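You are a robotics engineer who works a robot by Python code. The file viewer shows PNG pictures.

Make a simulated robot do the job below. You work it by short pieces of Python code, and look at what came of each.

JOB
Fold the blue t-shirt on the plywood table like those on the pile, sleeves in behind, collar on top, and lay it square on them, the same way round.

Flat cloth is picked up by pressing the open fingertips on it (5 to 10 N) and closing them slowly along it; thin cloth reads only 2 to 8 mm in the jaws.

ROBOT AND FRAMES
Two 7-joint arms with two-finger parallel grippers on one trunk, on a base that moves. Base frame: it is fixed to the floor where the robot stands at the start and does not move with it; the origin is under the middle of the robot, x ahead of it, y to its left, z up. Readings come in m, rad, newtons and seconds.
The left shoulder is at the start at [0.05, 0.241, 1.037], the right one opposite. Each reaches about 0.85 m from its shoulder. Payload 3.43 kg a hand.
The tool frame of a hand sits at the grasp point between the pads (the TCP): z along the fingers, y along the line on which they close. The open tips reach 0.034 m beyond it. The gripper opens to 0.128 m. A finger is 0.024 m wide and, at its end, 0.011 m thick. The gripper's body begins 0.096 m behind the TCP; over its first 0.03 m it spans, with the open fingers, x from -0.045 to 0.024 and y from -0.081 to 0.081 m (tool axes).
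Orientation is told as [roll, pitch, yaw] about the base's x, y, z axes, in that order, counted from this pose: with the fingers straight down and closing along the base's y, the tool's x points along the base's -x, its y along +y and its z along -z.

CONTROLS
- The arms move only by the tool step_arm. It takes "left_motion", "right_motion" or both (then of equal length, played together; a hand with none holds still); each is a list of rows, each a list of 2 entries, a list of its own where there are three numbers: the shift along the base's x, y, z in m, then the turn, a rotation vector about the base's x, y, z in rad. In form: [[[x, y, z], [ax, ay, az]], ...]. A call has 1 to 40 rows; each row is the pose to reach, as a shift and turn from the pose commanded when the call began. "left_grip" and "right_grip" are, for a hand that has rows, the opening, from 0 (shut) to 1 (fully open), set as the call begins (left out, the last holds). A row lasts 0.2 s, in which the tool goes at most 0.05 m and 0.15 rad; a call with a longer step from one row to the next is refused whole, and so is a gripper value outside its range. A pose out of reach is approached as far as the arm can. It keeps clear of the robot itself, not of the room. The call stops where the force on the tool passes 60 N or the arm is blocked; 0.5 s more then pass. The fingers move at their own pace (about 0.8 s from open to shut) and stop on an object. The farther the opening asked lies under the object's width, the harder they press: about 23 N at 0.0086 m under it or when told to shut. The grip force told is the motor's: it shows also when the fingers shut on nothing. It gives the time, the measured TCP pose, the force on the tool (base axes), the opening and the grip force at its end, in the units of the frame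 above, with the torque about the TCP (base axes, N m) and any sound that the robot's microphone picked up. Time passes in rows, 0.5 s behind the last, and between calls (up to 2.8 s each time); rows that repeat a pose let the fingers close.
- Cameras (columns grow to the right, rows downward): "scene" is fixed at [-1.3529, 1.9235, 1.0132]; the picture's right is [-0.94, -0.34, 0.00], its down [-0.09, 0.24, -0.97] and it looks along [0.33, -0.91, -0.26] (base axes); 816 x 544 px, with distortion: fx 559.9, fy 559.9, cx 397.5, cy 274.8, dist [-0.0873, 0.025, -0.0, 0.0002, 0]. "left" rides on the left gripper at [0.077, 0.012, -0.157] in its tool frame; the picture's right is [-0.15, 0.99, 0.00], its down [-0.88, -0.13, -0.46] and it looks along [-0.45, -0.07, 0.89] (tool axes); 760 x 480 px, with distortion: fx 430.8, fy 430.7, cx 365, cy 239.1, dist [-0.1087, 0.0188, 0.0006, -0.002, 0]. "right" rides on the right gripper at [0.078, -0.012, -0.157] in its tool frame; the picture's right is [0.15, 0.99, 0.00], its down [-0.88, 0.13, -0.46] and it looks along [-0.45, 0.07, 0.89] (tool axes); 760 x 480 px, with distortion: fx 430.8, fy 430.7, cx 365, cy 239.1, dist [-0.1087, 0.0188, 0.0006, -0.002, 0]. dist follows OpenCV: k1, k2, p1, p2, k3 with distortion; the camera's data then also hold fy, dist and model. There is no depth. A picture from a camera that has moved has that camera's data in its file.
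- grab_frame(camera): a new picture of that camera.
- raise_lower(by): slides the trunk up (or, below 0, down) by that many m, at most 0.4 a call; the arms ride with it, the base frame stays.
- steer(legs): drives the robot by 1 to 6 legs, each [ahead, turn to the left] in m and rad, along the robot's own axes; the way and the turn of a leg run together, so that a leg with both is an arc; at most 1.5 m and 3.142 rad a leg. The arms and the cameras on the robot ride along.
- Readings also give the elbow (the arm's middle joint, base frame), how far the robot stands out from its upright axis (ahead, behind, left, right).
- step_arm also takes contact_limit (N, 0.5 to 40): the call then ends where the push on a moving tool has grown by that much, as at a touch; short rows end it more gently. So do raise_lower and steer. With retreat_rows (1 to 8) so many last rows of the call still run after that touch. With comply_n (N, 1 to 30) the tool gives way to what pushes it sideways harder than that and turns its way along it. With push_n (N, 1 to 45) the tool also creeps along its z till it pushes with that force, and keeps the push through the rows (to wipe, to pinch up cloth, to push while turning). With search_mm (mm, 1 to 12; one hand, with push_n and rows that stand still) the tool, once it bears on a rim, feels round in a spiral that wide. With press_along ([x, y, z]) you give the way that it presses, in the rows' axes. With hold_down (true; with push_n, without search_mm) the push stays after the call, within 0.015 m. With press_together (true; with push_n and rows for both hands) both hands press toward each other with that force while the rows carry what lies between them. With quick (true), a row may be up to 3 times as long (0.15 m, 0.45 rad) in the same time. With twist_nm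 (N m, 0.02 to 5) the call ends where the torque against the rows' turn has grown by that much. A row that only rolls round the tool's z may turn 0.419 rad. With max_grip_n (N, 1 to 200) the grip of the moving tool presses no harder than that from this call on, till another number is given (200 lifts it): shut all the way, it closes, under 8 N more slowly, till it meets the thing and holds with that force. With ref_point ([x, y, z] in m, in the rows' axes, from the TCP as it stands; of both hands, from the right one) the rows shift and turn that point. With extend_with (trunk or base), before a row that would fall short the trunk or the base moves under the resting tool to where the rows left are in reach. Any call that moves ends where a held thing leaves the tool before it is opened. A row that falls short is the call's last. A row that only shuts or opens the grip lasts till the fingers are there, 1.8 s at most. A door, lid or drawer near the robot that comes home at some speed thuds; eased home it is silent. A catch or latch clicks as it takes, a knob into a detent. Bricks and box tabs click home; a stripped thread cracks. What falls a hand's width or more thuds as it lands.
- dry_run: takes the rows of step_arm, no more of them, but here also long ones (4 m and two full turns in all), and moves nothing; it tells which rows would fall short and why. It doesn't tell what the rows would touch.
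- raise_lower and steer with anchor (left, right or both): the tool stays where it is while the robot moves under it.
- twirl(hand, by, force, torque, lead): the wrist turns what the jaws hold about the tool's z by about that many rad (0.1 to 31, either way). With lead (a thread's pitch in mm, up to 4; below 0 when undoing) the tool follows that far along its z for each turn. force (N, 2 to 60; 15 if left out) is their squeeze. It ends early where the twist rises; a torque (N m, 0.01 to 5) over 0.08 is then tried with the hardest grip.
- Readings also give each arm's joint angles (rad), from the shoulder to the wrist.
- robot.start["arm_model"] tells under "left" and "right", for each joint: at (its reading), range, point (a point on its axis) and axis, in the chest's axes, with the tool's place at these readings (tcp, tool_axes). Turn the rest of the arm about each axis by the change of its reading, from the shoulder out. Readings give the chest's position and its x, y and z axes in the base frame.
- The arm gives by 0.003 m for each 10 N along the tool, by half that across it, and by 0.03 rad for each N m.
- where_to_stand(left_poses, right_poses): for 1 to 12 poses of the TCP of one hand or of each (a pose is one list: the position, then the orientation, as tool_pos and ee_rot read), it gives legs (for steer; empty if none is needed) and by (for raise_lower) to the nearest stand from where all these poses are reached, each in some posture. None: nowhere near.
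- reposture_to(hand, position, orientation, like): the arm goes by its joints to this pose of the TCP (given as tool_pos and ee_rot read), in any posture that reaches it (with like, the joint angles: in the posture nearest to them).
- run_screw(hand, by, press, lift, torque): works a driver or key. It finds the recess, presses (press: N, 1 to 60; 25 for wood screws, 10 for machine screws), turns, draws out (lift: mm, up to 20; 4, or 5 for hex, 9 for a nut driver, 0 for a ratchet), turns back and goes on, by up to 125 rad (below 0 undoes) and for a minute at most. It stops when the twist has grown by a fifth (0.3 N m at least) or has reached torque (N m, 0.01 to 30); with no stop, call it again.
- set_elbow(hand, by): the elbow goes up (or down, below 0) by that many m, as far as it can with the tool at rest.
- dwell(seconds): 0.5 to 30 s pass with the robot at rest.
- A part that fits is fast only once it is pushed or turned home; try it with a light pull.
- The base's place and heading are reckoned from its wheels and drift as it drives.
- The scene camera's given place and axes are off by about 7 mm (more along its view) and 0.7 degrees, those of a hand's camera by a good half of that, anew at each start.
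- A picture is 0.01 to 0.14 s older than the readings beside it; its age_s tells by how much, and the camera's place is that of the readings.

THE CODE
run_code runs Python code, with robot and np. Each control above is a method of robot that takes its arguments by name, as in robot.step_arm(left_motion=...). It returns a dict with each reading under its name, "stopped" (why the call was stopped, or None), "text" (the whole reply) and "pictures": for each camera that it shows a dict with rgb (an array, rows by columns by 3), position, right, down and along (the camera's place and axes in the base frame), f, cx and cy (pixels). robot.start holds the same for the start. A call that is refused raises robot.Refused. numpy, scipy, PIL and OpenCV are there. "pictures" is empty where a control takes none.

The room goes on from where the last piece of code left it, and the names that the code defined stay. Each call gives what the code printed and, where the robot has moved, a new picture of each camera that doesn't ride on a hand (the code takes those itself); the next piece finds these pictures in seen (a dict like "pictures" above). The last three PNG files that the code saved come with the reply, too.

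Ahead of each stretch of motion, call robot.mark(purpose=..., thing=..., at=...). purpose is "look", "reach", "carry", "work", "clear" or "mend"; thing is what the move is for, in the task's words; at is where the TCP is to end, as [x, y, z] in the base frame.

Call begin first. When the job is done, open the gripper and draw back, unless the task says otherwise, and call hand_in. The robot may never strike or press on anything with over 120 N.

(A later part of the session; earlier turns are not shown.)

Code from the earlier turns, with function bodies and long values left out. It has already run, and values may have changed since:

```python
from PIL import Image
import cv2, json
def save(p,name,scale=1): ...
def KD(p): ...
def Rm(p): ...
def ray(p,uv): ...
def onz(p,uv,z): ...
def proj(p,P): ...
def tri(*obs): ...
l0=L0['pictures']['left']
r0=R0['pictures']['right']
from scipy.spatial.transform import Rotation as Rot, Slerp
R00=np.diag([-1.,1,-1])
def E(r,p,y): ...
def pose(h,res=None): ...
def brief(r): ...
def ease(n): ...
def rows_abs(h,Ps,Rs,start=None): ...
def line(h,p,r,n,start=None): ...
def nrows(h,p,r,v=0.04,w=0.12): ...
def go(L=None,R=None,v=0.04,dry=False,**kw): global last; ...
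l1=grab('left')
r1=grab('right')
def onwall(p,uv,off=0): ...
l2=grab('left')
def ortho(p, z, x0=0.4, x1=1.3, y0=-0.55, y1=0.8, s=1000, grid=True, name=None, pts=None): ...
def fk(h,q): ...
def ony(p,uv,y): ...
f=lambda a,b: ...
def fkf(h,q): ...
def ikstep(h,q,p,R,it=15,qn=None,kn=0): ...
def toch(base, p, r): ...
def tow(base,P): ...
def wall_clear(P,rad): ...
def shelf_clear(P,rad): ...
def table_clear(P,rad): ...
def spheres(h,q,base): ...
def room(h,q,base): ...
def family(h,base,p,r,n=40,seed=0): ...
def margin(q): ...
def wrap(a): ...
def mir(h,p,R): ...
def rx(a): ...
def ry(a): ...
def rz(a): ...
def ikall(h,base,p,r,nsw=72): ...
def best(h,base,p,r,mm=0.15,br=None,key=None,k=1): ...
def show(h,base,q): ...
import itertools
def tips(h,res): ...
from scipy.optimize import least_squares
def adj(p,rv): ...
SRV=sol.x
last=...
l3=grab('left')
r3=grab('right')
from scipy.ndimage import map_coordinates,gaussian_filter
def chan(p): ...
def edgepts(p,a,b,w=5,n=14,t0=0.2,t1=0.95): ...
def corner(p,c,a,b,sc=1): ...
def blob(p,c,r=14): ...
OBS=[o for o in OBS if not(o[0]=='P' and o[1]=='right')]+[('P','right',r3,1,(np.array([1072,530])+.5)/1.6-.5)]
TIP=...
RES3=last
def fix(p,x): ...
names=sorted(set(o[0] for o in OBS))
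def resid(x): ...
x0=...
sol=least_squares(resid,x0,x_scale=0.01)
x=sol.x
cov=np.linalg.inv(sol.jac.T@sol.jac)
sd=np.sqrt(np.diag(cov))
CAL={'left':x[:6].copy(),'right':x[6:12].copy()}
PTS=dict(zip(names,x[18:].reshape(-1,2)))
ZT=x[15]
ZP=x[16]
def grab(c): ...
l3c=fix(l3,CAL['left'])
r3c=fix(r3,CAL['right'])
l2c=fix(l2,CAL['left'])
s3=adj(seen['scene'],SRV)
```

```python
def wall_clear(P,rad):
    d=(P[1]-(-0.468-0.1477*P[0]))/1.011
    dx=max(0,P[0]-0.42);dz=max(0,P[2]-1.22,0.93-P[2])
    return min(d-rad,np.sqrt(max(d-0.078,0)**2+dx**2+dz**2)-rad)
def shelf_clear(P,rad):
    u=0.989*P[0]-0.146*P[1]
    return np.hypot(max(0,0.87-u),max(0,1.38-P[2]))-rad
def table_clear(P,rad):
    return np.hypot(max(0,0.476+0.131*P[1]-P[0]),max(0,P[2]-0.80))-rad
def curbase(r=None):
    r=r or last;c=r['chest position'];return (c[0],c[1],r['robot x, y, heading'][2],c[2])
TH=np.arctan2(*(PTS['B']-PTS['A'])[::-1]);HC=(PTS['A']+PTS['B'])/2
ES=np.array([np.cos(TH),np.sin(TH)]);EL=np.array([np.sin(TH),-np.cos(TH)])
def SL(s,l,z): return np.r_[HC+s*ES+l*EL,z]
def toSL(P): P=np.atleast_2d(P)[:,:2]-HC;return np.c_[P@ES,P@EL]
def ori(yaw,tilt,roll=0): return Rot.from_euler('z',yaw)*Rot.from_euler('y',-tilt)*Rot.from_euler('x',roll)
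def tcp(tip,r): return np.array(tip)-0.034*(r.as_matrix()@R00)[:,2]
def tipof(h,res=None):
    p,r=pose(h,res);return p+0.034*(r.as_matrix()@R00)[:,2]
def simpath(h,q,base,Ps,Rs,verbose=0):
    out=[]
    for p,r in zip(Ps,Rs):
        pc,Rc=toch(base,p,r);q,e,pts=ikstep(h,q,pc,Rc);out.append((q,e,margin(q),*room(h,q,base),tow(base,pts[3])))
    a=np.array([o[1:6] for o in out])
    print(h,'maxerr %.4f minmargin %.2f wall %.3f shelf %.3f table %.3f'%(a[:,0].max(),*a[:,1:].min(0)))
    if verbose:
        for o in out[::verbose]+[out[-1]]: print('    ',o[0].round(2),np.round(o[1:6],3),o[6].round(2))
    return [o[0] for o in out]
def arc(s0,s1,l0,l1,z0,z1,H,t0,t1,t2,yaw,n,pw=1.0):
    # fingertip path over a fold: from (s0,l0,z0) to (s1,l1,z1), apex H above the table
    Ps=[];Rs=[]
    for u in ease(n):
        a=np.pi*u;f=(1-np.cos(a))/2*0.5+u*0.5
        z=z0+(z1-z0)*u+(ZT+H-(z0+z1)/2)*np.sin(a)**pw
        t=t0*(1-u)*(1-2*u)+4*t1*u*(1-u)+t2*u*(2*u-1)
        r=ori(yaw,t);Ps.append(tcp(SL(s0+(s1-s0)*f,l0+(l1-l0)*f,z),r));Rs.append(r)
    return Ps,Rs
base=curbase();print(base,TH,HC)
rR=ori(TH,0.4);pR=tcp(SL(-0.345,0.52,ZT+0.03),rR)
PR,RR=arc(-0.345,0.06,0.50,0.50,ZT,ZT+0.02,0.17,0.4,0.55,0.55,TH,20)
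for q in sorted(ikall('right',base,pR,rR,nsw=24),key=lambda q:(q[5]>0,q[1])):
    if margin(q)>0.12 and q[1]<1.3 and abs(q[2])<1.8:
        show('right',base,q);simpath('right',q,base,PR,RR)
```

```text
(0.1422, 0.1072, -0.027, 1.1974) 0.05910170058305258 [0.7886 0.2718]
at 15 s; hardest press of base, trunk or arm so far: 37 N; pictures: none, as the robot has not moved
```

```python
print(pR)
for q in sorted(ikall('right',base,pR,rR,nsw=36),key=lambda q:(q[5]>0,q[1])):
    if q[1]<1.7: show('right',base,q)
```

```text
[ 0.4617 -0.2684  0.8607]
    [ 1.74 -0.38  2.25  2.4  -0.85 -1.29 -2.28] m 0.02 [0.092 0.346 0.091] elb [ 0.479 -0.041  1.234]
    [ 1.86 -0.28  2.36  2.4  -0.87 -1.17 -2.39] m 0.12 [0.092 0.329 0.091] elb [ 0.481 -0.072  1.271]
    [ 1.97 -0.16  2.45  2.4  -0.88 -1.04 -2.51] m 0.12 [0.092 0.321 0.091] elb [ 0.476 -0.107  1.304]
    [ 2.07 -0.03  2.53  2.4  -0.86 -0.91 -2.64] m 0.04 [0.092 0.322 0.091] elb [ 0.465 -0.144  1.332]
    [-0.11  0.03  0.58  2.4   0.35 -1.97 -0.45] m 0.04 [0.092 0.506 0.091] elb [ 0.169 -0.156  0.888]
    [-0.19  0.17  0.52  2.4   0.47 -1.91 -0.29] m 0.10 [0.092 0.506 0.091] elb [ 0.144 -0.197  0.896]
    [-0.27  0.31  0.47  2.4   0.57 -1.82 -0.14] m 0.12 [0.092 0.506 0.091] elb [ 0.123 -0.237  0.911]
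    [-0.34  0.46  0.42  2.4   0.66 -1.73  0.  ] m 0.12 [0.056 0.506 0.091] elb [ 0.107 -0.277  0.933]
    [-0.42  0.6   0.39  2.4   0.73 -1.62  0.13] m 0.12 [0.017 0.506 0.091] elb [ 0.096 -0.315  0.961]
    [-0.49  0.75  0.37  2.4   0.78 -1.51  0.25] m 0.12 [-0.018  0.506  0.091] elb [ 0.092 -0.35   0.994]
    [-0.58  0.9   0.36  2.4   0.83 -1.39  0.36] m 0.12 [-0.048  0.506  0.091] elb [ 0.093 -0.38   1.031]
    [-0.68  1.05  0.38  2.4   0.86 -1.27  0.48] m 0.12 [-0.07   0.506  0.091] elb [ 0.1   -0.406  1.071]
    [-0.83  1.2   0.45  2.4   0.88 -1.14  0.59] m 0.12 [-0.07   0.506  0.091] elb [ 0.113 -0.425  1.113]
    [-1.11  1.34  0.64  2.4   0.88 -1.02  0.71] m 0.04 [-0.07   0.506  0.091] elb [ 0.131 -0.438  1.156]
    [ 1.74 -0.38  2.25  2.4   2.29  1.29  0.86] m 0.02 [0.092 0.346 0.091] elb [ 0.479 -0.041  1.234]
    [ 1.86 -0.28  2.36  2.4   2.27  1.17  0.75] m 0.12 [0.092 0.329 0.091] elb [ 0.481 -0.072  1.271]
    [ 1.97 -0.16  2.45  2.4   2.26  1.04  0.63] m 0.12 [0.092 0.321 0.091] elb [ 0.476 -0.107  1.304]
    [ 2.07 -0.03  2.53  2.4   2.28  0.91  0.5 ] m 0.04 [0.092 0.322 0.091] elb [ 0.465 -0.144  1.332]
    [-0.11  0.03  0.58  2.4  -2.79  1.97  2.69] m 0.04 [0.092 0.506 0.091] elb [ 0.169 -0.156  0.888]
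    [-0.19  0.17  0.52  2.4  -2.67  1.91  2.85] m 0.10 [0.092 0.506 0.091] elb [ 0.144 -0.197  0.896]
    [-0.49  0.75  0.37  2.4  -2.36  1.51 -2.89] m 0.11 [-0.018  0.506  0.091] elb [ 0.092 -0.35   0.994]
    [-0.58  0.9   0.36  2.4  -2.31  1.39 -2.78] m 0.12 [-0.048  0.506  0.091] elb [ 0.093 -0.38   1.031]
    [-0.68  1.05  0.38  2.4  -2.28  1.27 -2.67] m 0.12 [-0.07   0.506  0.091] elb [ 0.1   -0.406  1.071]
    [-0.83  1.2   0.45  2.4  -2.27  1.14 -2.55] m 0.12 [-0.07   0.506  0.091] elb [ 0.113 -0.425  1.113]
    [-1.11  1.34  0.64  2.4  -2.26  1.02 -2.43] m 0.04 [-0.07   0.506  0.091] elb [ 0.131 -0.438  1.156]
at 15 s; hardest press of base, trunk or arm so far: 37 N; pictures: none, as the robot has not moved
```

```python
rR=ori(TH,0.27);pR=tcp(SL(-0.345,0.52,ZT+0.06),rR)
PR,RR=arc(-0.345,0.06,0.50,0.50,ZT,ZT+0.02,0.17,0.27,0.55,0.55,TH,20)
cand=[q for q in ikall('right',base,pR,rR,nsw=48) if q[5]<0 and 0.2<q[1]<0.7 and abs(q[2])<1]
def jpath(h,q0,q1,base,n=20):
    T=[];a=[]
    for u in np.linspace(0,1,n+1):
        q=np.array(q0)*(1-u)+np.array(q1)*u;T.append(tow(base,fkf(h,q)[0]));a.append(room(h,q,base))
    T=np.array(T);d=T[-1]-T[0];d/=np.linalg.norm(d);V=T-T[0];dev=np.linalg.norm(V-np.outer(V@d,d),axis=1)
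    print('  jpath dev %.3f minz %.3f'%(dev.max(),T[:,2].min()),np.min(a,0),'mid',T[n//2].round(2));return T
for q in cand:
    show('right',base,q);simpath('right',q,base,PR,RR);jpath('right',last['right_joint angles'],q,base)
qR=min(cand,key=lambda q:abs(q[1]-0.38));simpath('right',qR,base,PR,RR,verbose=3)
rL=ori(TH,0.27);pL=tcp(SL(-0.228,0.04,ZT+0.06),rL)
Ps,Rs=line('left',pL,rL,20);qs=simpath('left',last['left_joint angles'],base,Ps,Rs,verbose=5)
PL,RL=arc(-0.228,-0.058,0.06,0.06,ZT,ZT+0.02,0.075,0.27,0.1,-0.05,TH,20)
qs=simpath('left',qs[-1],base,PL,RL,verbose=5)
```

```text
[-0.18  0.66  0.33  2.36  0.81 -1.92  0.2 ] m 0.08 [0.012 0.456 0.125] elb [ 0.157 -0.33   0.957]
right maxerr 0.0000 minmargin 0.07 wall 0.023 shelf 0.251 table 0.075
  jpath dev 0.296 minz 0.892 [0.0116 0.2141 0.125 ] mid [ 0.54 -0.01  1.46]
right maxerr 0.0000 minmargin 0.07 wall 0.023 shelf 0.251 table 0.075
     [-0.25  0.59  0.22  2.34  0.66 -1.77  0.19] [0.    0.175 0.027 0.485 0.079] [ 0.14 -0.31  0.95]
     [-0.07  0.63  0.23  2.37  0.74 -1.88  0.24] [0.    0.132 0.023 0.445 0.138] [ 0.18 -0.32  0.95]
     [ 0.26  0.66  0.11  2.26  0.77 -1.94  0.29] [0.    0.066 0.028 0.381 0.169] [ 0.26 -0.33  0.97]
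     [ 0.55  0.62 -0.08  1.99  0.69 -1.85  0.25] [0.    0.154 0.05  0.307 0.148] [ 0.33 -0.32  0.99]
     [ 0.72  0.52 -0.22  1.63  0.58 -1.64  0.16] [0.    0.37  0.083 0.256 0.145] [ 0.38 -0.29  1.01]
     [ 0.82  0.41 -0.31  1.24  0.51 -1.39  0.06] [0.    0.62  0.118 0.258 0.144] [ 0.41 -0.26  1.02]
     [ 0.92  0.31 -0.35  0.88  0.49 -1.18 -0.03] [0.    0.716 0.149 0.29  0.088] [ 0.43 -0.23  1.03]
     [ 0.95  0.29 -0.35  0.78  0.49 -1.12 -0.06] [0.    0.692 0.158 0.299 0.075] [ 0.44 -0.22  1.04]
left maxerr 0.0000 minmargin 0.16 wall 0.600 shelf 0.274 table 0.125
     [ 2.45  0.83 -1.81  1.3  -1.29  1.85 -2.59] [0.    0.159 0.697 0.274 0.452] [0.35 0.56 1.37]
     [ 2.36  0.94 -1.84  1.72 -1.3   1.67 -2.3 ] [0.    0.337 0.697 0.291 0.441] [0.35 0.58 1.33]
     [ 2.19  0.91 -1.94  2.06 -1.45  1.41 -1.95] [0.    0.45  0.697 0.349 0.312] [0.38 0.58 1.31]
     [ 1.96  0.7  -2.05  2.17 -1.74  1.21 -1.57] [0.    0.345 0.64  0.405 0.19 ] [0.44 0.53 1.28]
     [ 1.8   0.54 -2.1   2.13 -1.91  1.15 -1.38] [0.    0.384 0.6   0.421 0.125] [0.47 0.48 1.25]
left maxerr 0.0000 minmargin 0.43 wall 0.583 shelf 0.277 table 0.072
     [ 1.68  0.44 -2.14  2.01 -2.01  1.1  -1.33] [0.    0.425 0.583 0.411 0.072] [0.49 0.45 1.22]
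     [ 1.76  0.46 -2.06  1.88 -1.72  1.12 -1.6 ] [0.    0.504 0.602 0.392 0.119] [0.48 0.46 1.24]
     [ 1.74  0.41 -1.98  1.53 -1.47  1.2  -1.97] [0.    0.581 0.642 0.307 0.143] [0.49 0.45 1.24]
     [ 1.61  0.26 -1.95  1.08 -1.35  1.27 -2.28] [0.    0.618 0.681 0.277 0.115] [0.5 0.4 1.2]
     [ 1.52  0.16 -1.93  0.81 -1.31  1.31 -2.44] [0.    0.56  0.693 0.285 0.088] [0.51 0.37 1.17]
at 15 s; hardest press of base, trunk or arm so far: 37 N; pictures: none, as the robot has not moved
```

```python
q0=np.array(last['right_joint angles'])
for yaw in(-0.45,):
  rR=ori(yaw,0.25);pR=tcp(SL(-0.345,0.515,ZT+0.04),rR)
  PR,RR=arc(-0.345,0.06,0.50,0.50,ZT,ZT+0.02,0.16,0.25,0.65,0.55,yaw,20)
  for q in [q for q in ikall('right',base,pR,rR,nsw=48) if q[5]>0 and 0.2<q[1]<0.8 and abs(q[2])<1]:
    show('right',base,q);simpath('right',q,base,PR,RR);jpath('right',q0,q,base)
print('flip by via')
for x_,z_,t_ in itertools.product((0.55,0.62,0.7),(1.0,1.1,1.2),(0.7,1.0)):
    r=ori(0,t_);p=np.array([x_,-0.24,z_])
    F=[q for q in ikall('right',base,p,r,nsw=36) if q[5]<0 and margin(q)>0.1 and abs(q[2])<1 and 0.25<q[1]<0.6]
    if F: print(x_,z_,t_,F[0].round(2),end='');jpath('right',q0,F[0],base)
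```

```text
[-0.12  0.61  0.15  2.37 -2.57  1.99 -2.41] m 0.02 [0.028 0.461 0.106] elb [ 0.171 -0.315  0.944]
right maxerr 0.0000 minmargin 0.00 wall 0.029 shelf 0.271 table 0.075
  jpath dev 0.122 minz 0.872 [0.0284 0.331  0.1056] mid [ 0.54 -0.05  1.06]
    [-0.14  0.73  0.11  2.37 -2.48  1.92 -2.3 ] m 0.09 [0.    0.461 0.106] elb [ 0.169 -0.343  0.967]
right maxerr 0.0000 minmargin 0.00 wall 0.008 shelf 0.271 table 0.075
  jpath dev 0.114 minz 0.872 [0.0005 0.3283 0.1056] mid [ 0.53 -0.06  1.05]
flip by via
0.62 1.0 0.7 [ 0.34  0.36  0.19  2.24  0.45 -1.9   0.07]  jpath dev 0.347 minz 1.000 [0.0917 0.178  0.1173] mid [0.48 0.03 1.54]
0.62 1.0 1.0 [ 0.05  0.33  0.28  2.37  0.44 -1.46  0.03]  jpath dev 0.294 minz 1.000 [0.0915 0.22   0.1177] mid [0.44 0.04 1.49]
0.62 1.1 1.0 [ 0.42  0.4   0.27  2.4   0.52 -1.84  0.11]  jpath dev 0.349 minz 1.100 [0.0903 0.216  0.1207] mid [0.42 0.02 1.55]
0.7 1.0 0.7 [ 0.53  0.35  0.07  1.94  0.38 -1.77  0.05]  jpath dev 0.385 minz 1.000 [0.0934 0.1217 0.114 ] mid [0.52 0.04 1.55]
0.7 1.0 1.0 [ 0.28  0.34  0.14  2.09  0.37 -1.38  0.03]  jpath dev 0.334 minz 1.000 [0.0925 0.1652 0.1158] mid [0.48 0.05 1.5 ]
0.7 1.1 1.0 [ 0.57  0.38  0.13  2.12  0.42 -1.69  0.08]  jpath dev 0.375 minz 1.100 [0.0923 0.1563 0.1181] mid [0.46 0.04 1.55]
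0.7 1.2 1.0 [ 0.91  0.56 -0.03  2.02  0.6  -1.84  0.26]  jpath dev 0.402 minz 1.200 [0.0722 0.1506 0.1839] mid [0.46 0.04 1.59]
at 15 s; hardest press of base, trunk or arm so far: 37 N; pictures: none, as the robot has not moved
```

```python
rR=ori(TH,0.3);pR=tcp(SL(-0.345,0.52,ZT+0.03),rR)
def jstat(h,q0,q1,base,n=12):
    T=np.array([tow(base,fkf(h,np.array(q0)*(1-u)+np.array(q1)*u)[0]) for u in np.linspace(0,1,n+1)])
    d=T[-1]-T[0];L=np.linalg.norm(d);d/=L;V=T-T[0];dev=np.linalg.norm(V-np.outer(np.clip(V@d,0,L),d),axis=1)
    return dev.max(),np.linalg.norm(np.diff(T,axis=0),axis=1).sum(),T
rng=np.random.default_rng(0);res=[]
for i in range(2500):
    q=np.array([rng.uniform(-0.5,0.5),rng.uniform(0.2,0.45),rng.uniform(-0.2,0.6),rng.uniform(1.5,2.3),rng.uniform(-0.2,0.6),rng.uniform(-1.4,-0.4),rng.uniform(-0.6,0.2)])
    dv,L,T=jstat('right',q0,q,base,8)
    if dv<0.185 and T[-1,2]>0.9: res.append((L+np.linalg.norm(T[-1]-pR),dv,q,T[-1]))
res.sort(key=lambda a:a[0])
for a in res[:8]: print(round(a[0],2),round(a[1],3),a[2].round(2),a[3].round(2),Rot.from_matrix(rz(base[2])@fkf('right',a[2])[1]@R00).as_euler('xyz').round(2))
print(jstat('right',q0,[-0.25,0.35,0.45,2.33,0.6,-1.9,-0.1],base)[:2])
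```

```text
1.1 0.183 [-0.39  0.38  0.01  2.27  0.19 -0.41 -0.02] [ 0.61 -0.16  0.95] [-0.97 -1.33  1.12]
(np.float64(0.30971968782285075), np.float64(1.441124716978126))
at 15 s; hardest press of base, trunk or arm so far: 37 N; pictures: none, as the robot has not moved
```

```python
rR=ori(TH,0.45);pR=tcp(SL(-0.345,0.52,ZT+0.002),rR)
qG=min([q for q in ikall('right',base,pR,rR,nsw=72) if q[5]<0 and abs(q[2])<1],key=lambda q:abs(q[1]-0.33));show('right',base,qG)
PR,RR=arc(-0.345,0.06,0.50,0.50,ZT,ZT+0.02,0.16,0.45,0.72,0.55,TH,20)
simpath('right',qG,base,PR,RR,verbose=3)
rV=ori(TH,0.62);pV=tcp(SL(-0.27,0.50,ZT+0.11),rV)
Ps,Rs=line('right',pV,rV,10,start=(pR,rR));qV=simpath('right',qG,base,Ps,Rs,verbose=5)[-1]
print(pV,rV.as_euler('xyz'),jstat('right',q0,qV,base)[:2])
```

```text
[-0.42  0.36  0.43  2.36  0.59 -1.58 -0.1 ] m 0.15 [0.081 0.534 0.061] elb [ 0.082 -0.249  0.927]
right maxerr 0.0000 minmargin 0.05 wall 0.071 shelf 0.279 table 0.072
     [-0.41  0.34  0.38  2.42  0.54 -1.6  -0.06] [0.    0.094 0.088 0.533 0.072] [ 0.09 -0.24  0.92]
     [-0.26  0.38  0.4   2.47  0.6  -1.69  0.  ] [0.    0.046 0.08  0.499 0.125] [ 0.13 -0.26  0.92]
     [ 0.04  0.46  0.29  2.38  0.61 -1.78  0.09] [0.    0.13  0.071 0.426 0.18 ] [ 0.21 -0.28  0.92]
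     [ 0.34  0.47  0.1   2.12  0.53 -1.72  0.1 ] [0.    0.285 0.082 0.35  0.135] [ 0.29 -0.28  0.94]
     [ 0.56  0.41 -0.05  1.74  0.45 -1.55  0.05] [0.    0.454 0.108 0.295 0.12 ] [ 0.35 -0.26  0.97]
     [ 0.73  0.33 -0.15  1.32  0.39 -1.36 -0.02] [0.    0.647 0.137 0.279 0.127] [ 0.39 -0.24  0.99]
     [ 0.88  0.26 -0.2   0.9   0.37 -1.19 -0.1 ] [0.    0.656 0.164 0.294 0.086] [ 0.43 -0.22  1.02]
     [ 0.93  0.24 -0.21  0.78  0.37 -1.15 -0.12] [0.    0.637 0.171 0.299 0.075] [ 0.44 -0.21  1.03]
right maxerr 0.0000 minmargin 0.07 wall 0.071 shelf 0.458 table 0.068
     [-0.4   0.36  0.43  2.37  0.59 -1.59 -0.09] [0.    0.142 0.08  0.53  0.068] [ 0.09 -0.25  0.93]
     [-0.23  0.41  0.4   2.43  0.61 -1.71  0.  ] [0.    0.085 0.074 0.489 0.124] [ 0.14 -0.26  0.92]
     [-0.08  0.44  0.35  2.44  0.62 -1.78  0.07] [0.    0.071 0.071 0.458 0.161] [ 0.18 -0.27  0.92]
[ 0.5289 -0.2444  0.9371] [ 0.     -0.62    0.0591] (np.float64(0.2902842988623937), np.float64(1.2835301626488793))
at 15 s; hardest press of base, trunk or arm so far: 37 N; pictures: none, as the robot has not moved
```

```python
rV=ori(TH,0.55);pV=tcp(SL(-0.29,0.51,ZT+0.09),rV)
qV=min([q for q in ikall('right',base,pV,rV,nsw=72) if q[5]<0 and abs(q[2])<1],key=lambda q:abs(q[1]-0.42));show('right',base,qV)
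robot.mark(purpose='reach',thing='near sleeve of the blue t-shirt',at=list(map(float,pV)))
try:
    last=robot.reposture_to(hand='right',position=list(map(float,pV)),orientation=list(map(float,rV.as_euler('xyz'))),like=list(map(float,qV)));brief(last);print(last['right_joint angles'])
    r4=grab('right');save(r4,'r.png',1.6)
except robot.Refused as e: print('REFUSED',e)
```

```text
[-0.12  0.41  0.4   2.42  0.63 -1.82  0.01] m 0.09 [0.076 0.47  0.145] elb [ 0.167 -0.267  0.917]
t 20.2 stopped None
  left [0.6511 0.4532 1.32  ] [ 0.    -0.33   0.072] F [1.4, 2.3, -1.1] gap 0.1281 gf 0.1 elb [0.352, 0.554, 1.371]
  right [ 0.5114 -0.2554  0.9186] [ 0.004 -0.55   0.052] F [1.1, -0.7, -0.8] gap 0.1281 gf 0.1 elb [0.136, -0.358, 0.986]
   trunk travel left (down, up): [-0.369, 0.032] | robot x, y, heading: [0.1416, 0.1081, -0.027] | stands out: [0.53, 0.28, 0.52, 0.54] | chest position: [0.1422, 0.1071, 1.1972] | hardest press of base, trunk or arm so far: 37 N | stops so far: 1
[-0.288, 0.785, 0.33, 2.424, 0.801, -1.55, 0.323]
at 21 s; hardest press of base, trunk or arm so far: 37 N; pictures: scene, r.png
```

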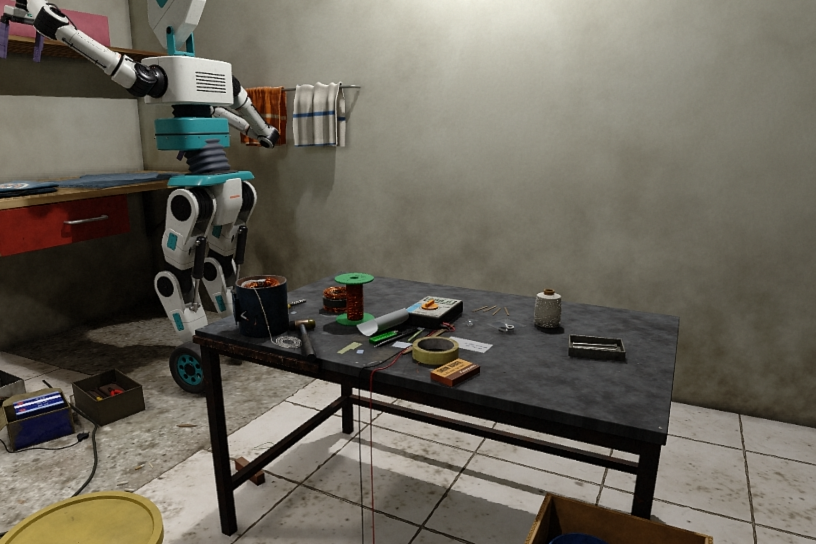

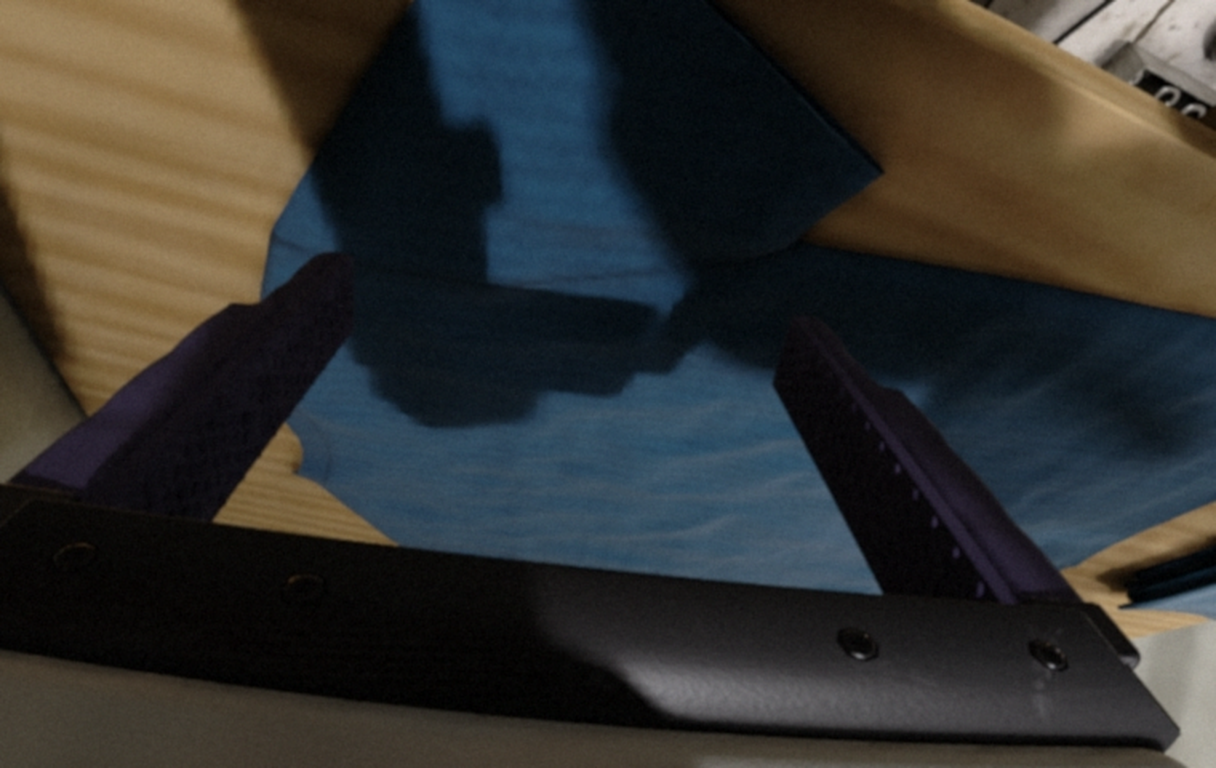

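```python
last=robot.set_elbow(hand='right',by=-0.06);brief(last);print(last['right_joint angles'])
ortho(r4,ZT,x0=0.4,x1=1.1,y0=-0.6,y1=0.1,s=1400,name='o.png',pts=[PTS['C'],PTS['D'],PTS['E']])
print(toSL(onz(r4,np.array([[883,174],[803,240],[274,232],[286,424],[296,474]])/1.6,ZT)),toSL([PTS['D'],PTS['E']]))
```

```text
t 22.1 stopped None
  left [0.651  0.4533 1.3202] [ 0.    -0.33   0.072] F [1.2, 2.7, -0.6] gap 0.1281 gf 0.0 elb [0.352, 0.554, 1.371]
  right [ 0.5116 -0.2552  0.9187] [ 0.002 -0.551  0.056] F [2.0, -0.8, -2.9] gap 0.1281 gf 0.1 elb [0.156, -0.2921, 0.931]
   trunk travel left (down, up): [-0.369, 0.032] | robot x, y, heading: [0.1416, 0.1081, -0.027] | stands out: [0.53, 0.28, 0.52, 0.46] | chest position: [0.1421, 0.1072, 1.1977] | hardest press of base, trunk or arm so far: 37 N | stops so far: 1
[-0.164, 0.508, 0.377, 2.424, 0.681, -1.752, 0.096]
[[-0.29    0.3962]
 [-0.249   0.4127]
 [-0.2091  0.6462]
 [-0.0087  0.6895]
 [ 0.0828  0.7042]] [[-0.2947  0.3967]
 [-0.2505  0.4167]]
at 22 s; hardest press of base, trunk or arm so far: 37 N; pictures: scene, o.png
```

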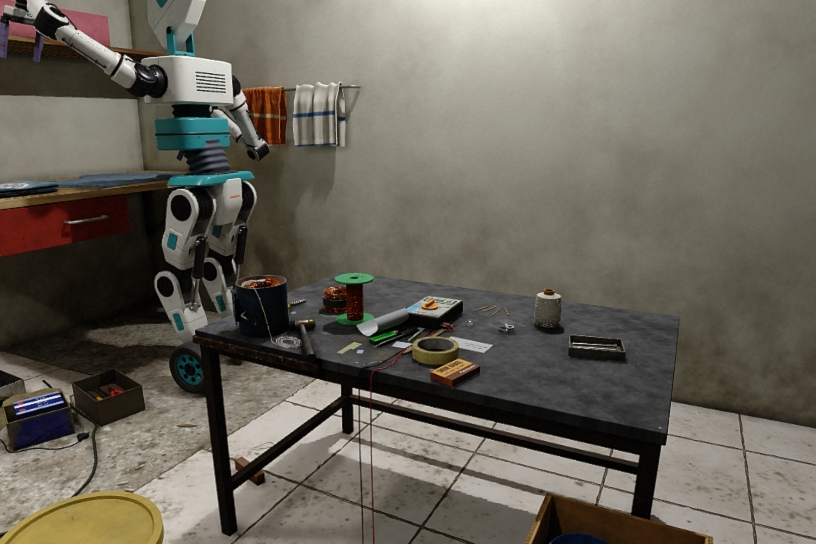

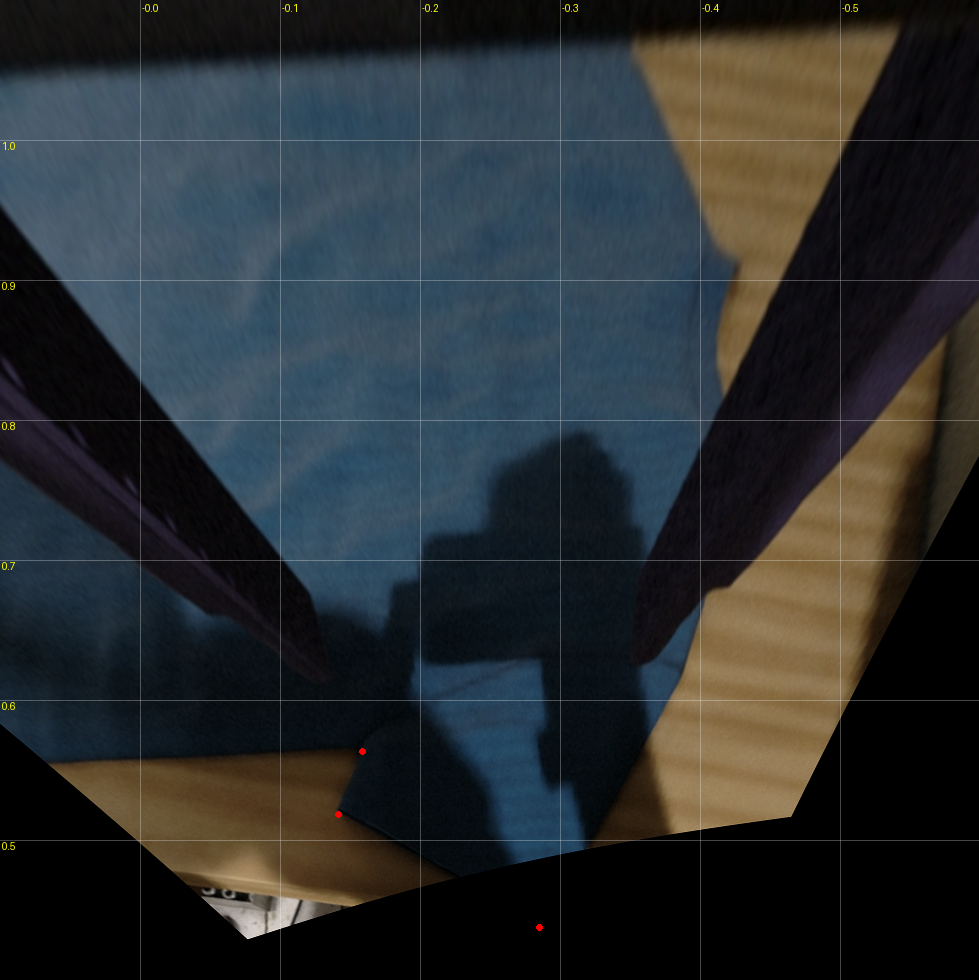

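```python
rL=ori(TH,0.27);pL=tcp(SL(-0.222,0.041,ZT+0.016),rL)
rR=ori(TH,0.40);pR=tcp(SL(-0.338,0.519,ZT+0.018),rR)
base=curbase()
simpath('right',last['right_joint angles'],base,*line('right',pR,rR,10),verbose=5)
go((pL,rL),(pR,rR),dry=True)
robot.mark(purpose='reach',thing='near hem corner and near sleeve of the blue t-shirt',at=list(map(float,pL)))
go((pL,rL),(pR,rR),left_grip=0.35,right_grip=0.35)
print(last['left_joint angles'],last['right_joint angles'])
l5=grab('left');r5=grab('right');save(l5,'l.png',1.4);save(r5,'r.png',1.4)
```

```text
right maxerr 0.0000 minmargin 0.09 wall 0.049 shelf 0.472 table 0.079
     [-0.18  0.51  0.38  2.42  0.68 -1.75  0.09] [0.    0.091 0.049 0.472 0.141] [ 0.15 -0.29  0.93]
     [-0.28  0.48  0.38  2.39  0.65 -1.71  0.04] [0.    0.123 0.052 0.492 0.104] [ 0.12 -0.28  0.93]
     [-0.35  0.47  0.38  2.36  0.63 -1.68  0.01] [0.    0.154 0.053 0.507 0.079] [ 0.11 -0.28  0.93]
every row is in reach
t 26.0 stopped None
  left [0.5595 0.2176 0.8478] [-0.002 -0.274  0.063] F [1.7, 1.4, -0.3] gap 0.0446 gf 0.0 elb [0.479, 0.478, 1.218]
  right [ 0.4687 -0.2678  0.8488] [ 0.002 -0.396  0.059] F [0.7, 0.0, 1.3] gap 0.045 gf 0.0 elb [0.107, -0.283, 0.937]
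   left joints allow a turn about the tool's z of: [1.745, -5.236] | right joints allow a turn about the tool's z of: [1.571, -3.665] | trunk travel left (down, up): [-0.369, 0.032] | robot x, y, heading: [0.1416, 0.1081, -0.027] | stands out: [0.44, 0.28, 0.45, 0.46] | chest position: [0.1422, 0.1071, 1.1984] | hardest press of base, trunk or arm so far: 37 N | stops so far: 1
[1.677, 0.518, -2.124, 2.061, -2.037, 1.124, -1.358] [-0.346, 0.48, 0.38, 2.354, 0.641, -1.676, 0.017]
at 26 s; hardest press of base, trunk or arm so far: 37 N; pictures: scene, l.png, r.png
```

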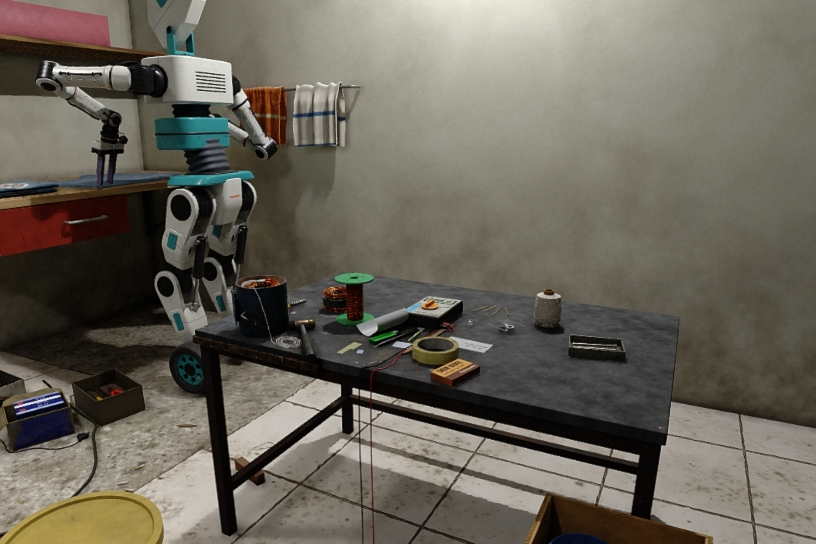

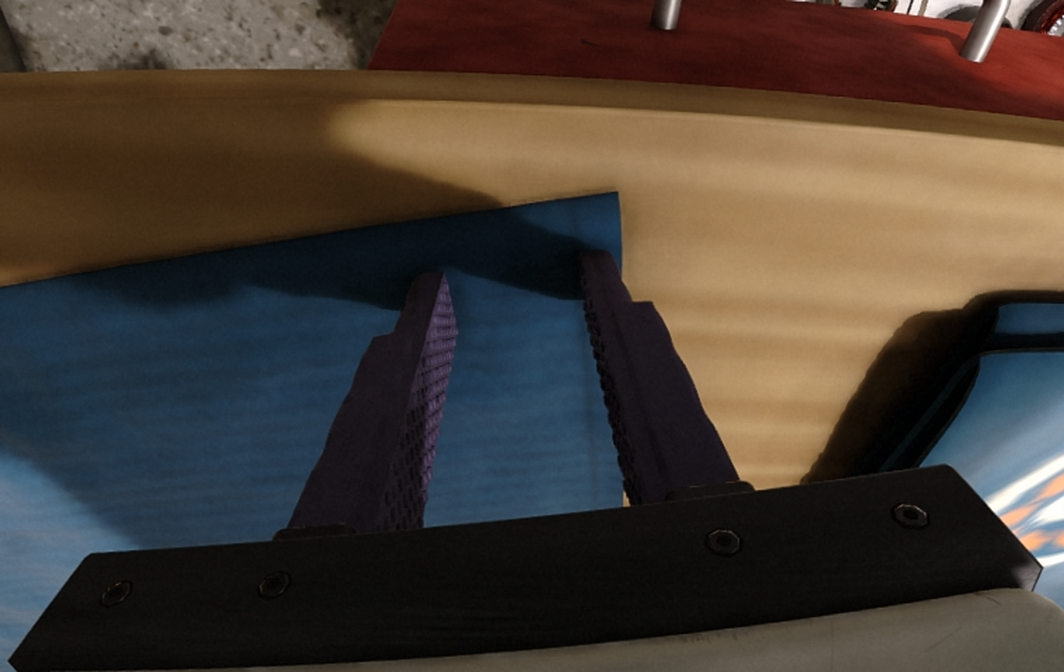

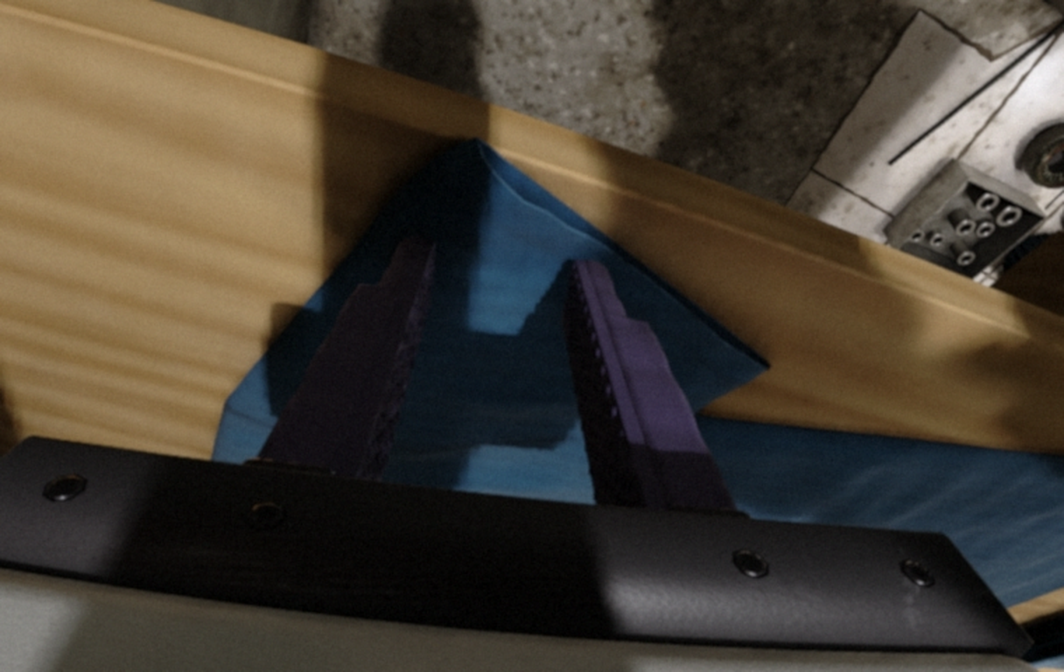

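```python
print(toSL(onz(l5,np.array([[618,191]])/1.4,ZT)),toSL(onz(r5,np.array([[477,139],[770,366]])/1.4,ZT)))
Z=[[0,0,0],[0,0,0]]
robot.mark(purpose='work',thing='pinch up the near side of the blue t-shirt',at=[0.56,0.218,0.83])
last=robot.step_arm(left_motion=[Z]*7,right_motion=[Z]*7,push_n=7,press_along=[0,0,-1]);brief(last)
print(tipof('left'),tipof('right'))
```

```text
[[-0.2476  0.0024]] [[-0.3792  0.5329]
 [-0.2915  0.3965]]
t 27.5 stopped None
  left [0.5597 0.2177 0.8381] [-0.002 -0.276  0.063] F [1.8, 1.6, 7.4] gap 0.0446 gf 0.2 elb [0.481, 0.476, 1.211]
  right [ 0.4686 -0.267   0.8377] [ 0.002 -0.405  0.059] F [-1.4, -0.4, 8.2] gap 0.0448 gf 0.1 elb [0.1, -0.278, 0.936]
   left joints allow a turn about the tool's z of: [1.92, -5.236] | right joints allow a turn about the tool's z of: [1.571, -3.84] | trunk travel left (down, up): [-0.369, 0.032] | robot x, y, heading: [0.1415, 0.1081, -0.027] | stands out: [0.44, 0.28, 0.45, 0.45] | chest position: [0.141, 0.1074, 1.1986] | hardest press of base, trunk or arm so far: 37 N | stops so far: 1
[0.569  0.2182 0.8054] [ 0.482  -0.2661  0.8065]
at 28 s; hardest press of base, trunk or arm so far: 37 N; pictures: scene
```

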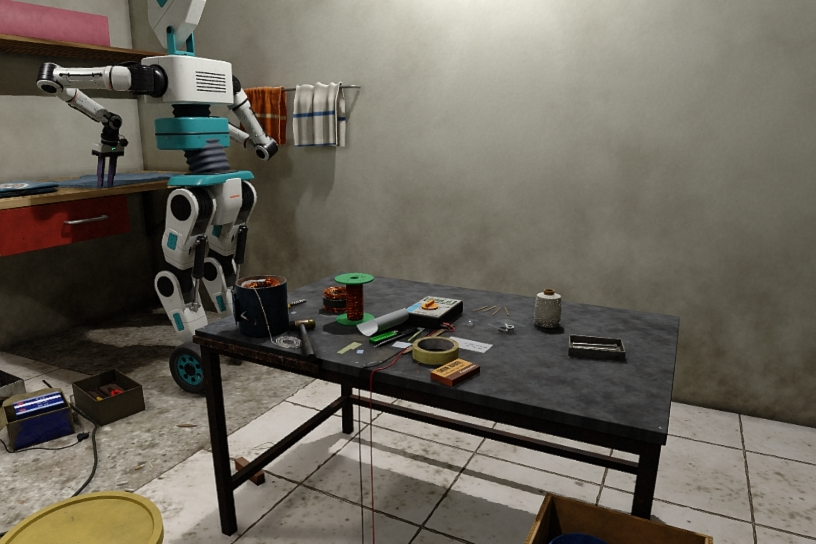

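```python
def shiftrows(v,n,hold): return [[list(map(float,np.array(v)*min(1,(i+1)/n))),[0,0,0]] for i in range(n+hold)]
el3=np.r_[EL,0]
last=robot.step_arm(left_motion=shiftrows(el3*0.018,4,4),right_motion=shiftrows(-el3*0.016,4,4),left_grip=0,right_grip=0,push_n=7,press_along=[0,0,-1],max_grip_n=7.5);brief(last)
print(toSL([tipof('left'),tipof('right')]),tipof('left')[2],tipof('right')[2])
l6=grab('left');r6=grab('right');save(l6,'l.png',1.4);save(r6,'r.png',1.4)
```

```text
t 30.8 stopped None
  left [0.5618 0.1988 0.8382] [ 0.    -0.271  0.056] F [-0.2, 0.7, 5.5] gap 0.0055 gf 8.0 elb [0.488, 0.46, 1.208]
  right [ 0.468  -0.2509  0.8378] [ 0.004 -0.403  0.061] F [2.3, 0.7, 8.2] gap 0.0053 gf 3.3 elb [0.102, -0.274, 0.933]
   left joints allow a turn about the tool's z of: [1.92, -5.236] | right joints allow a turn about the tool's z of: [1.396, -3.84] | trunk travel left (down, up): [-0.369, 0.032] | robot x, y, heading: [0.1416, 0.1081, -0.027] | stands out: [0.44, 0.28, 0.43, 0.45] | chest position: [0.1415, 0.1074, 1.1984] | hardest press of base, trunk or arm so far: 37 N | stops so far: 1
[[-0.2217  0.0595]
 [-0.3376  0.5027]] 0.8054408747749995 0.8065240379468273
at 31 s; hardest press of base, trunk or arm so far: 37 N; pictures: scene, l.png, r.png
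```

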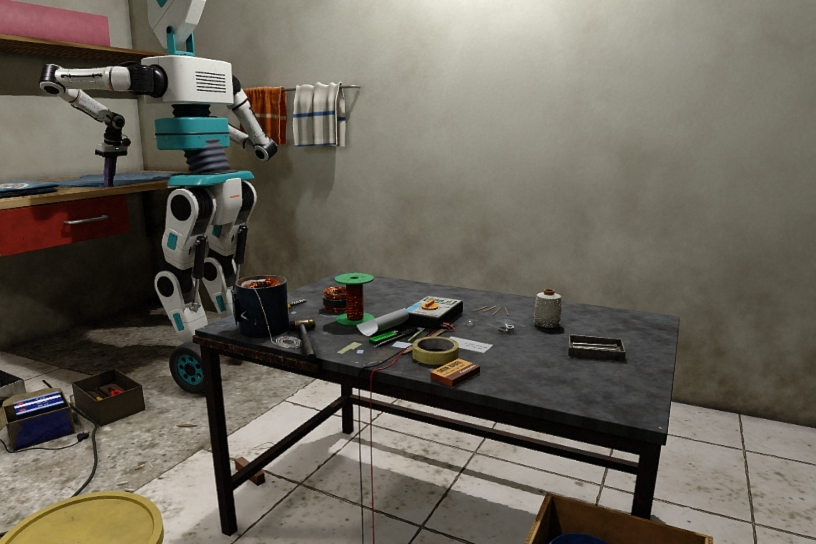

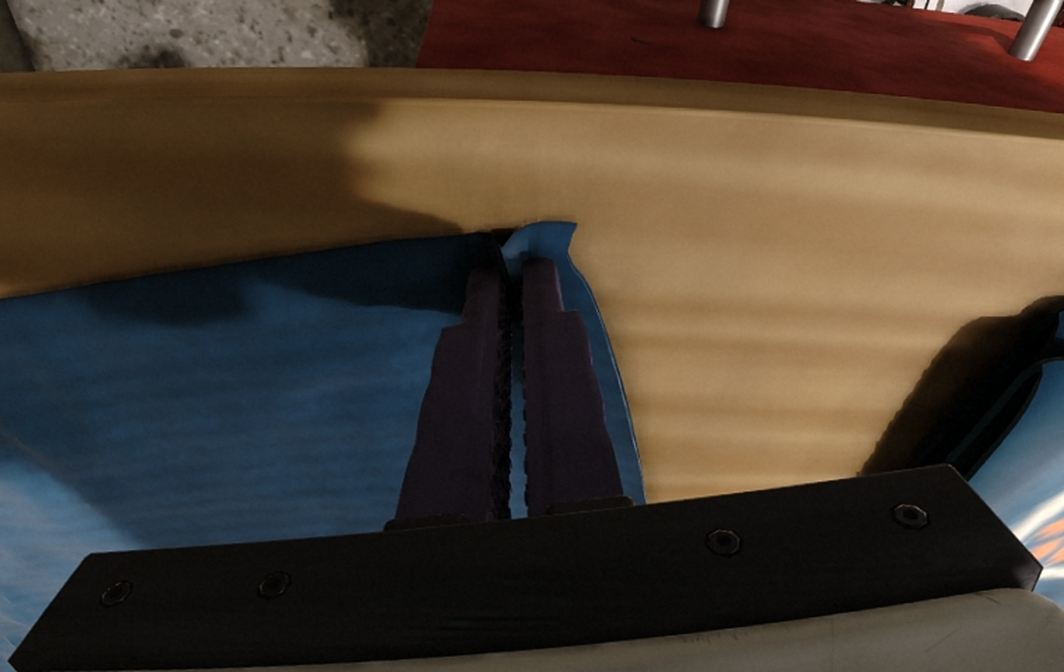

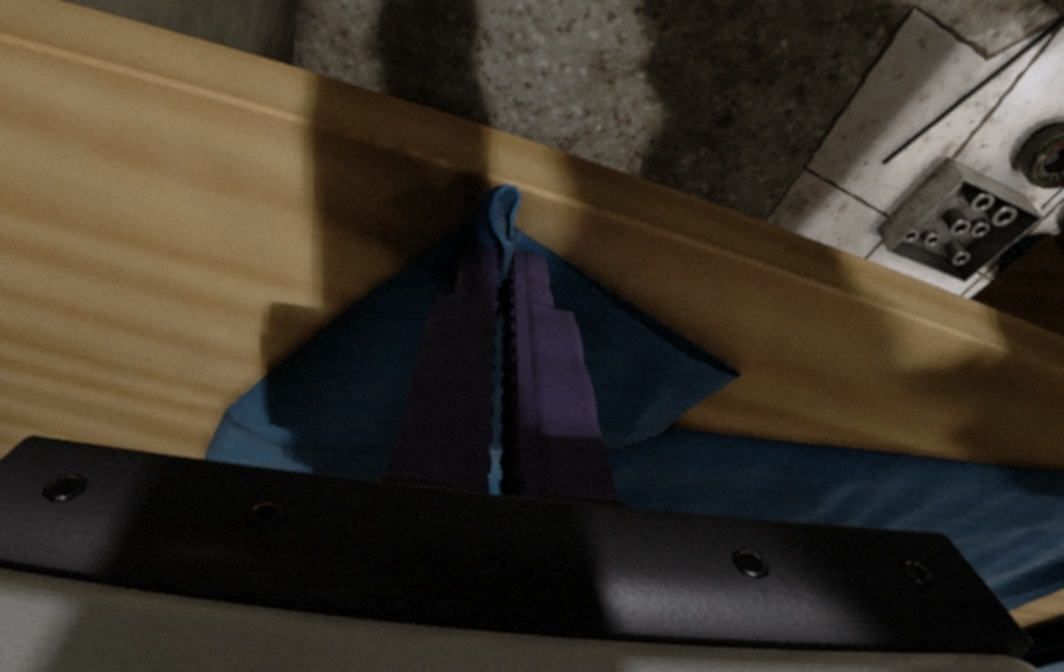

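```python
ZT=0.801
def play(paths,dry=False,**kw):
    global last
    a={h+'_motion':rows_abs(h,*pr) for h,pr in paths.items()}
    if dry: print(robot.dry_run(**a)['text']);return
    last=robot.step_arm(**a,**kw);brief(last)
    for h in paths: print('  ',h,'tip',toSL(tipof(h))[0],round(tipof(h)[2],4),last[h+'_joint angles'])
    return last
PR,RR=arc(-0.3376,0.050,0.5027,0.505,0.8065,ZT+0.025,0.165,0.40,0.66,0.55,TH,22)
PL,RL=arc(-0.2217,-0.064,0.0595,0.056,0.8054,ZT+0.025,0.072,0.27,0.10,-0.05,TH,22)
base=curbase()
simpath('right',last['right_joint angles'],base,PR,RR);simpath('left',last['left_joint angles'],base,PL,RL)
play({'left':(PL,RL),'right':(PR,RR)},dry=True)
robot.mark(purpose='work',thing='fold the near side and sleeve of the blue t-shirt in',at=list(map(float,PR[-1])))
play({'left':(PL[:12],RL[:12]),'right':(PR[:12],RR[:12])},left_grip=0,right_grip=0,max_grip_n=200)
l7=grab('left');r7=grab('right');save(l7,'l.png',1.4);save(r7,'r.png',1.4)
def scrop(name='s.png',box=(0,120,220,220),k=6):
    s=robot.grab_frame(camera='scene')['pictures']['scene']['rgb'];Image.fromarray(s[box[1]:box[3],box[0]:box[2]]).resize(((box[2]-box[0])*k,(box[3]-box[1])*k),Image.LANCZOS).save(name)
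scrop()
```

```text
right maxerr 0.0000 minmargin 0.09 wall 0.046 shelf 0.269 table 0.080
left maxerr 0.0000 minmargin 0.47 wall 0.586 shelf 0.278 table 0.076
every row is in reach
t 33.9 stopped None
  left [0.6571 0.2067 0.904 ] [-0.005 -0.085  0.065] F [-0.3, 1.0, 0.4] gap 0.0044 gf 22.6 elb [0.489, 0.453, 1.228]
  right [ 0.6819 -0.2391  0.988 ] [-0.007 -0.66   0.063] F [1.8, -0.7, -1.3] gap 0.0036 gf 17.6 elb [0.316, -0.319, 0.984]
   left joints allow a turn about the tool's z of: [1.047, -5.061] | right joints allow a turn about the tool's z of: [3.316, -3.665] | trunk travel left (down, up): [-0.369, 0.032] | robot x, y, heading: [0.1416, 0.1081, -0.027] | stands out: [0.58, 0.28, 0.42, 0.49] | chest position: [0.142, 0.1072, 1.1979] | hardest press of base, trunk or arm so far: 37 N | stops so far: 1
   left tip [-0.1323  0.0574] 0.8701 [1.702, 0.435, -1.943, 1.548, -1.518, 1.222, -1.953]
   right tip [-0.1159  0.5039] 0.9611 [0.487, 0.627, -0.089, 1.972, 0.646, -1.665, 0.236]
at 35 s; hardest press of base, trunk or arm so far: 37 N; pictures: scene, l.png, r.png, s.png
```

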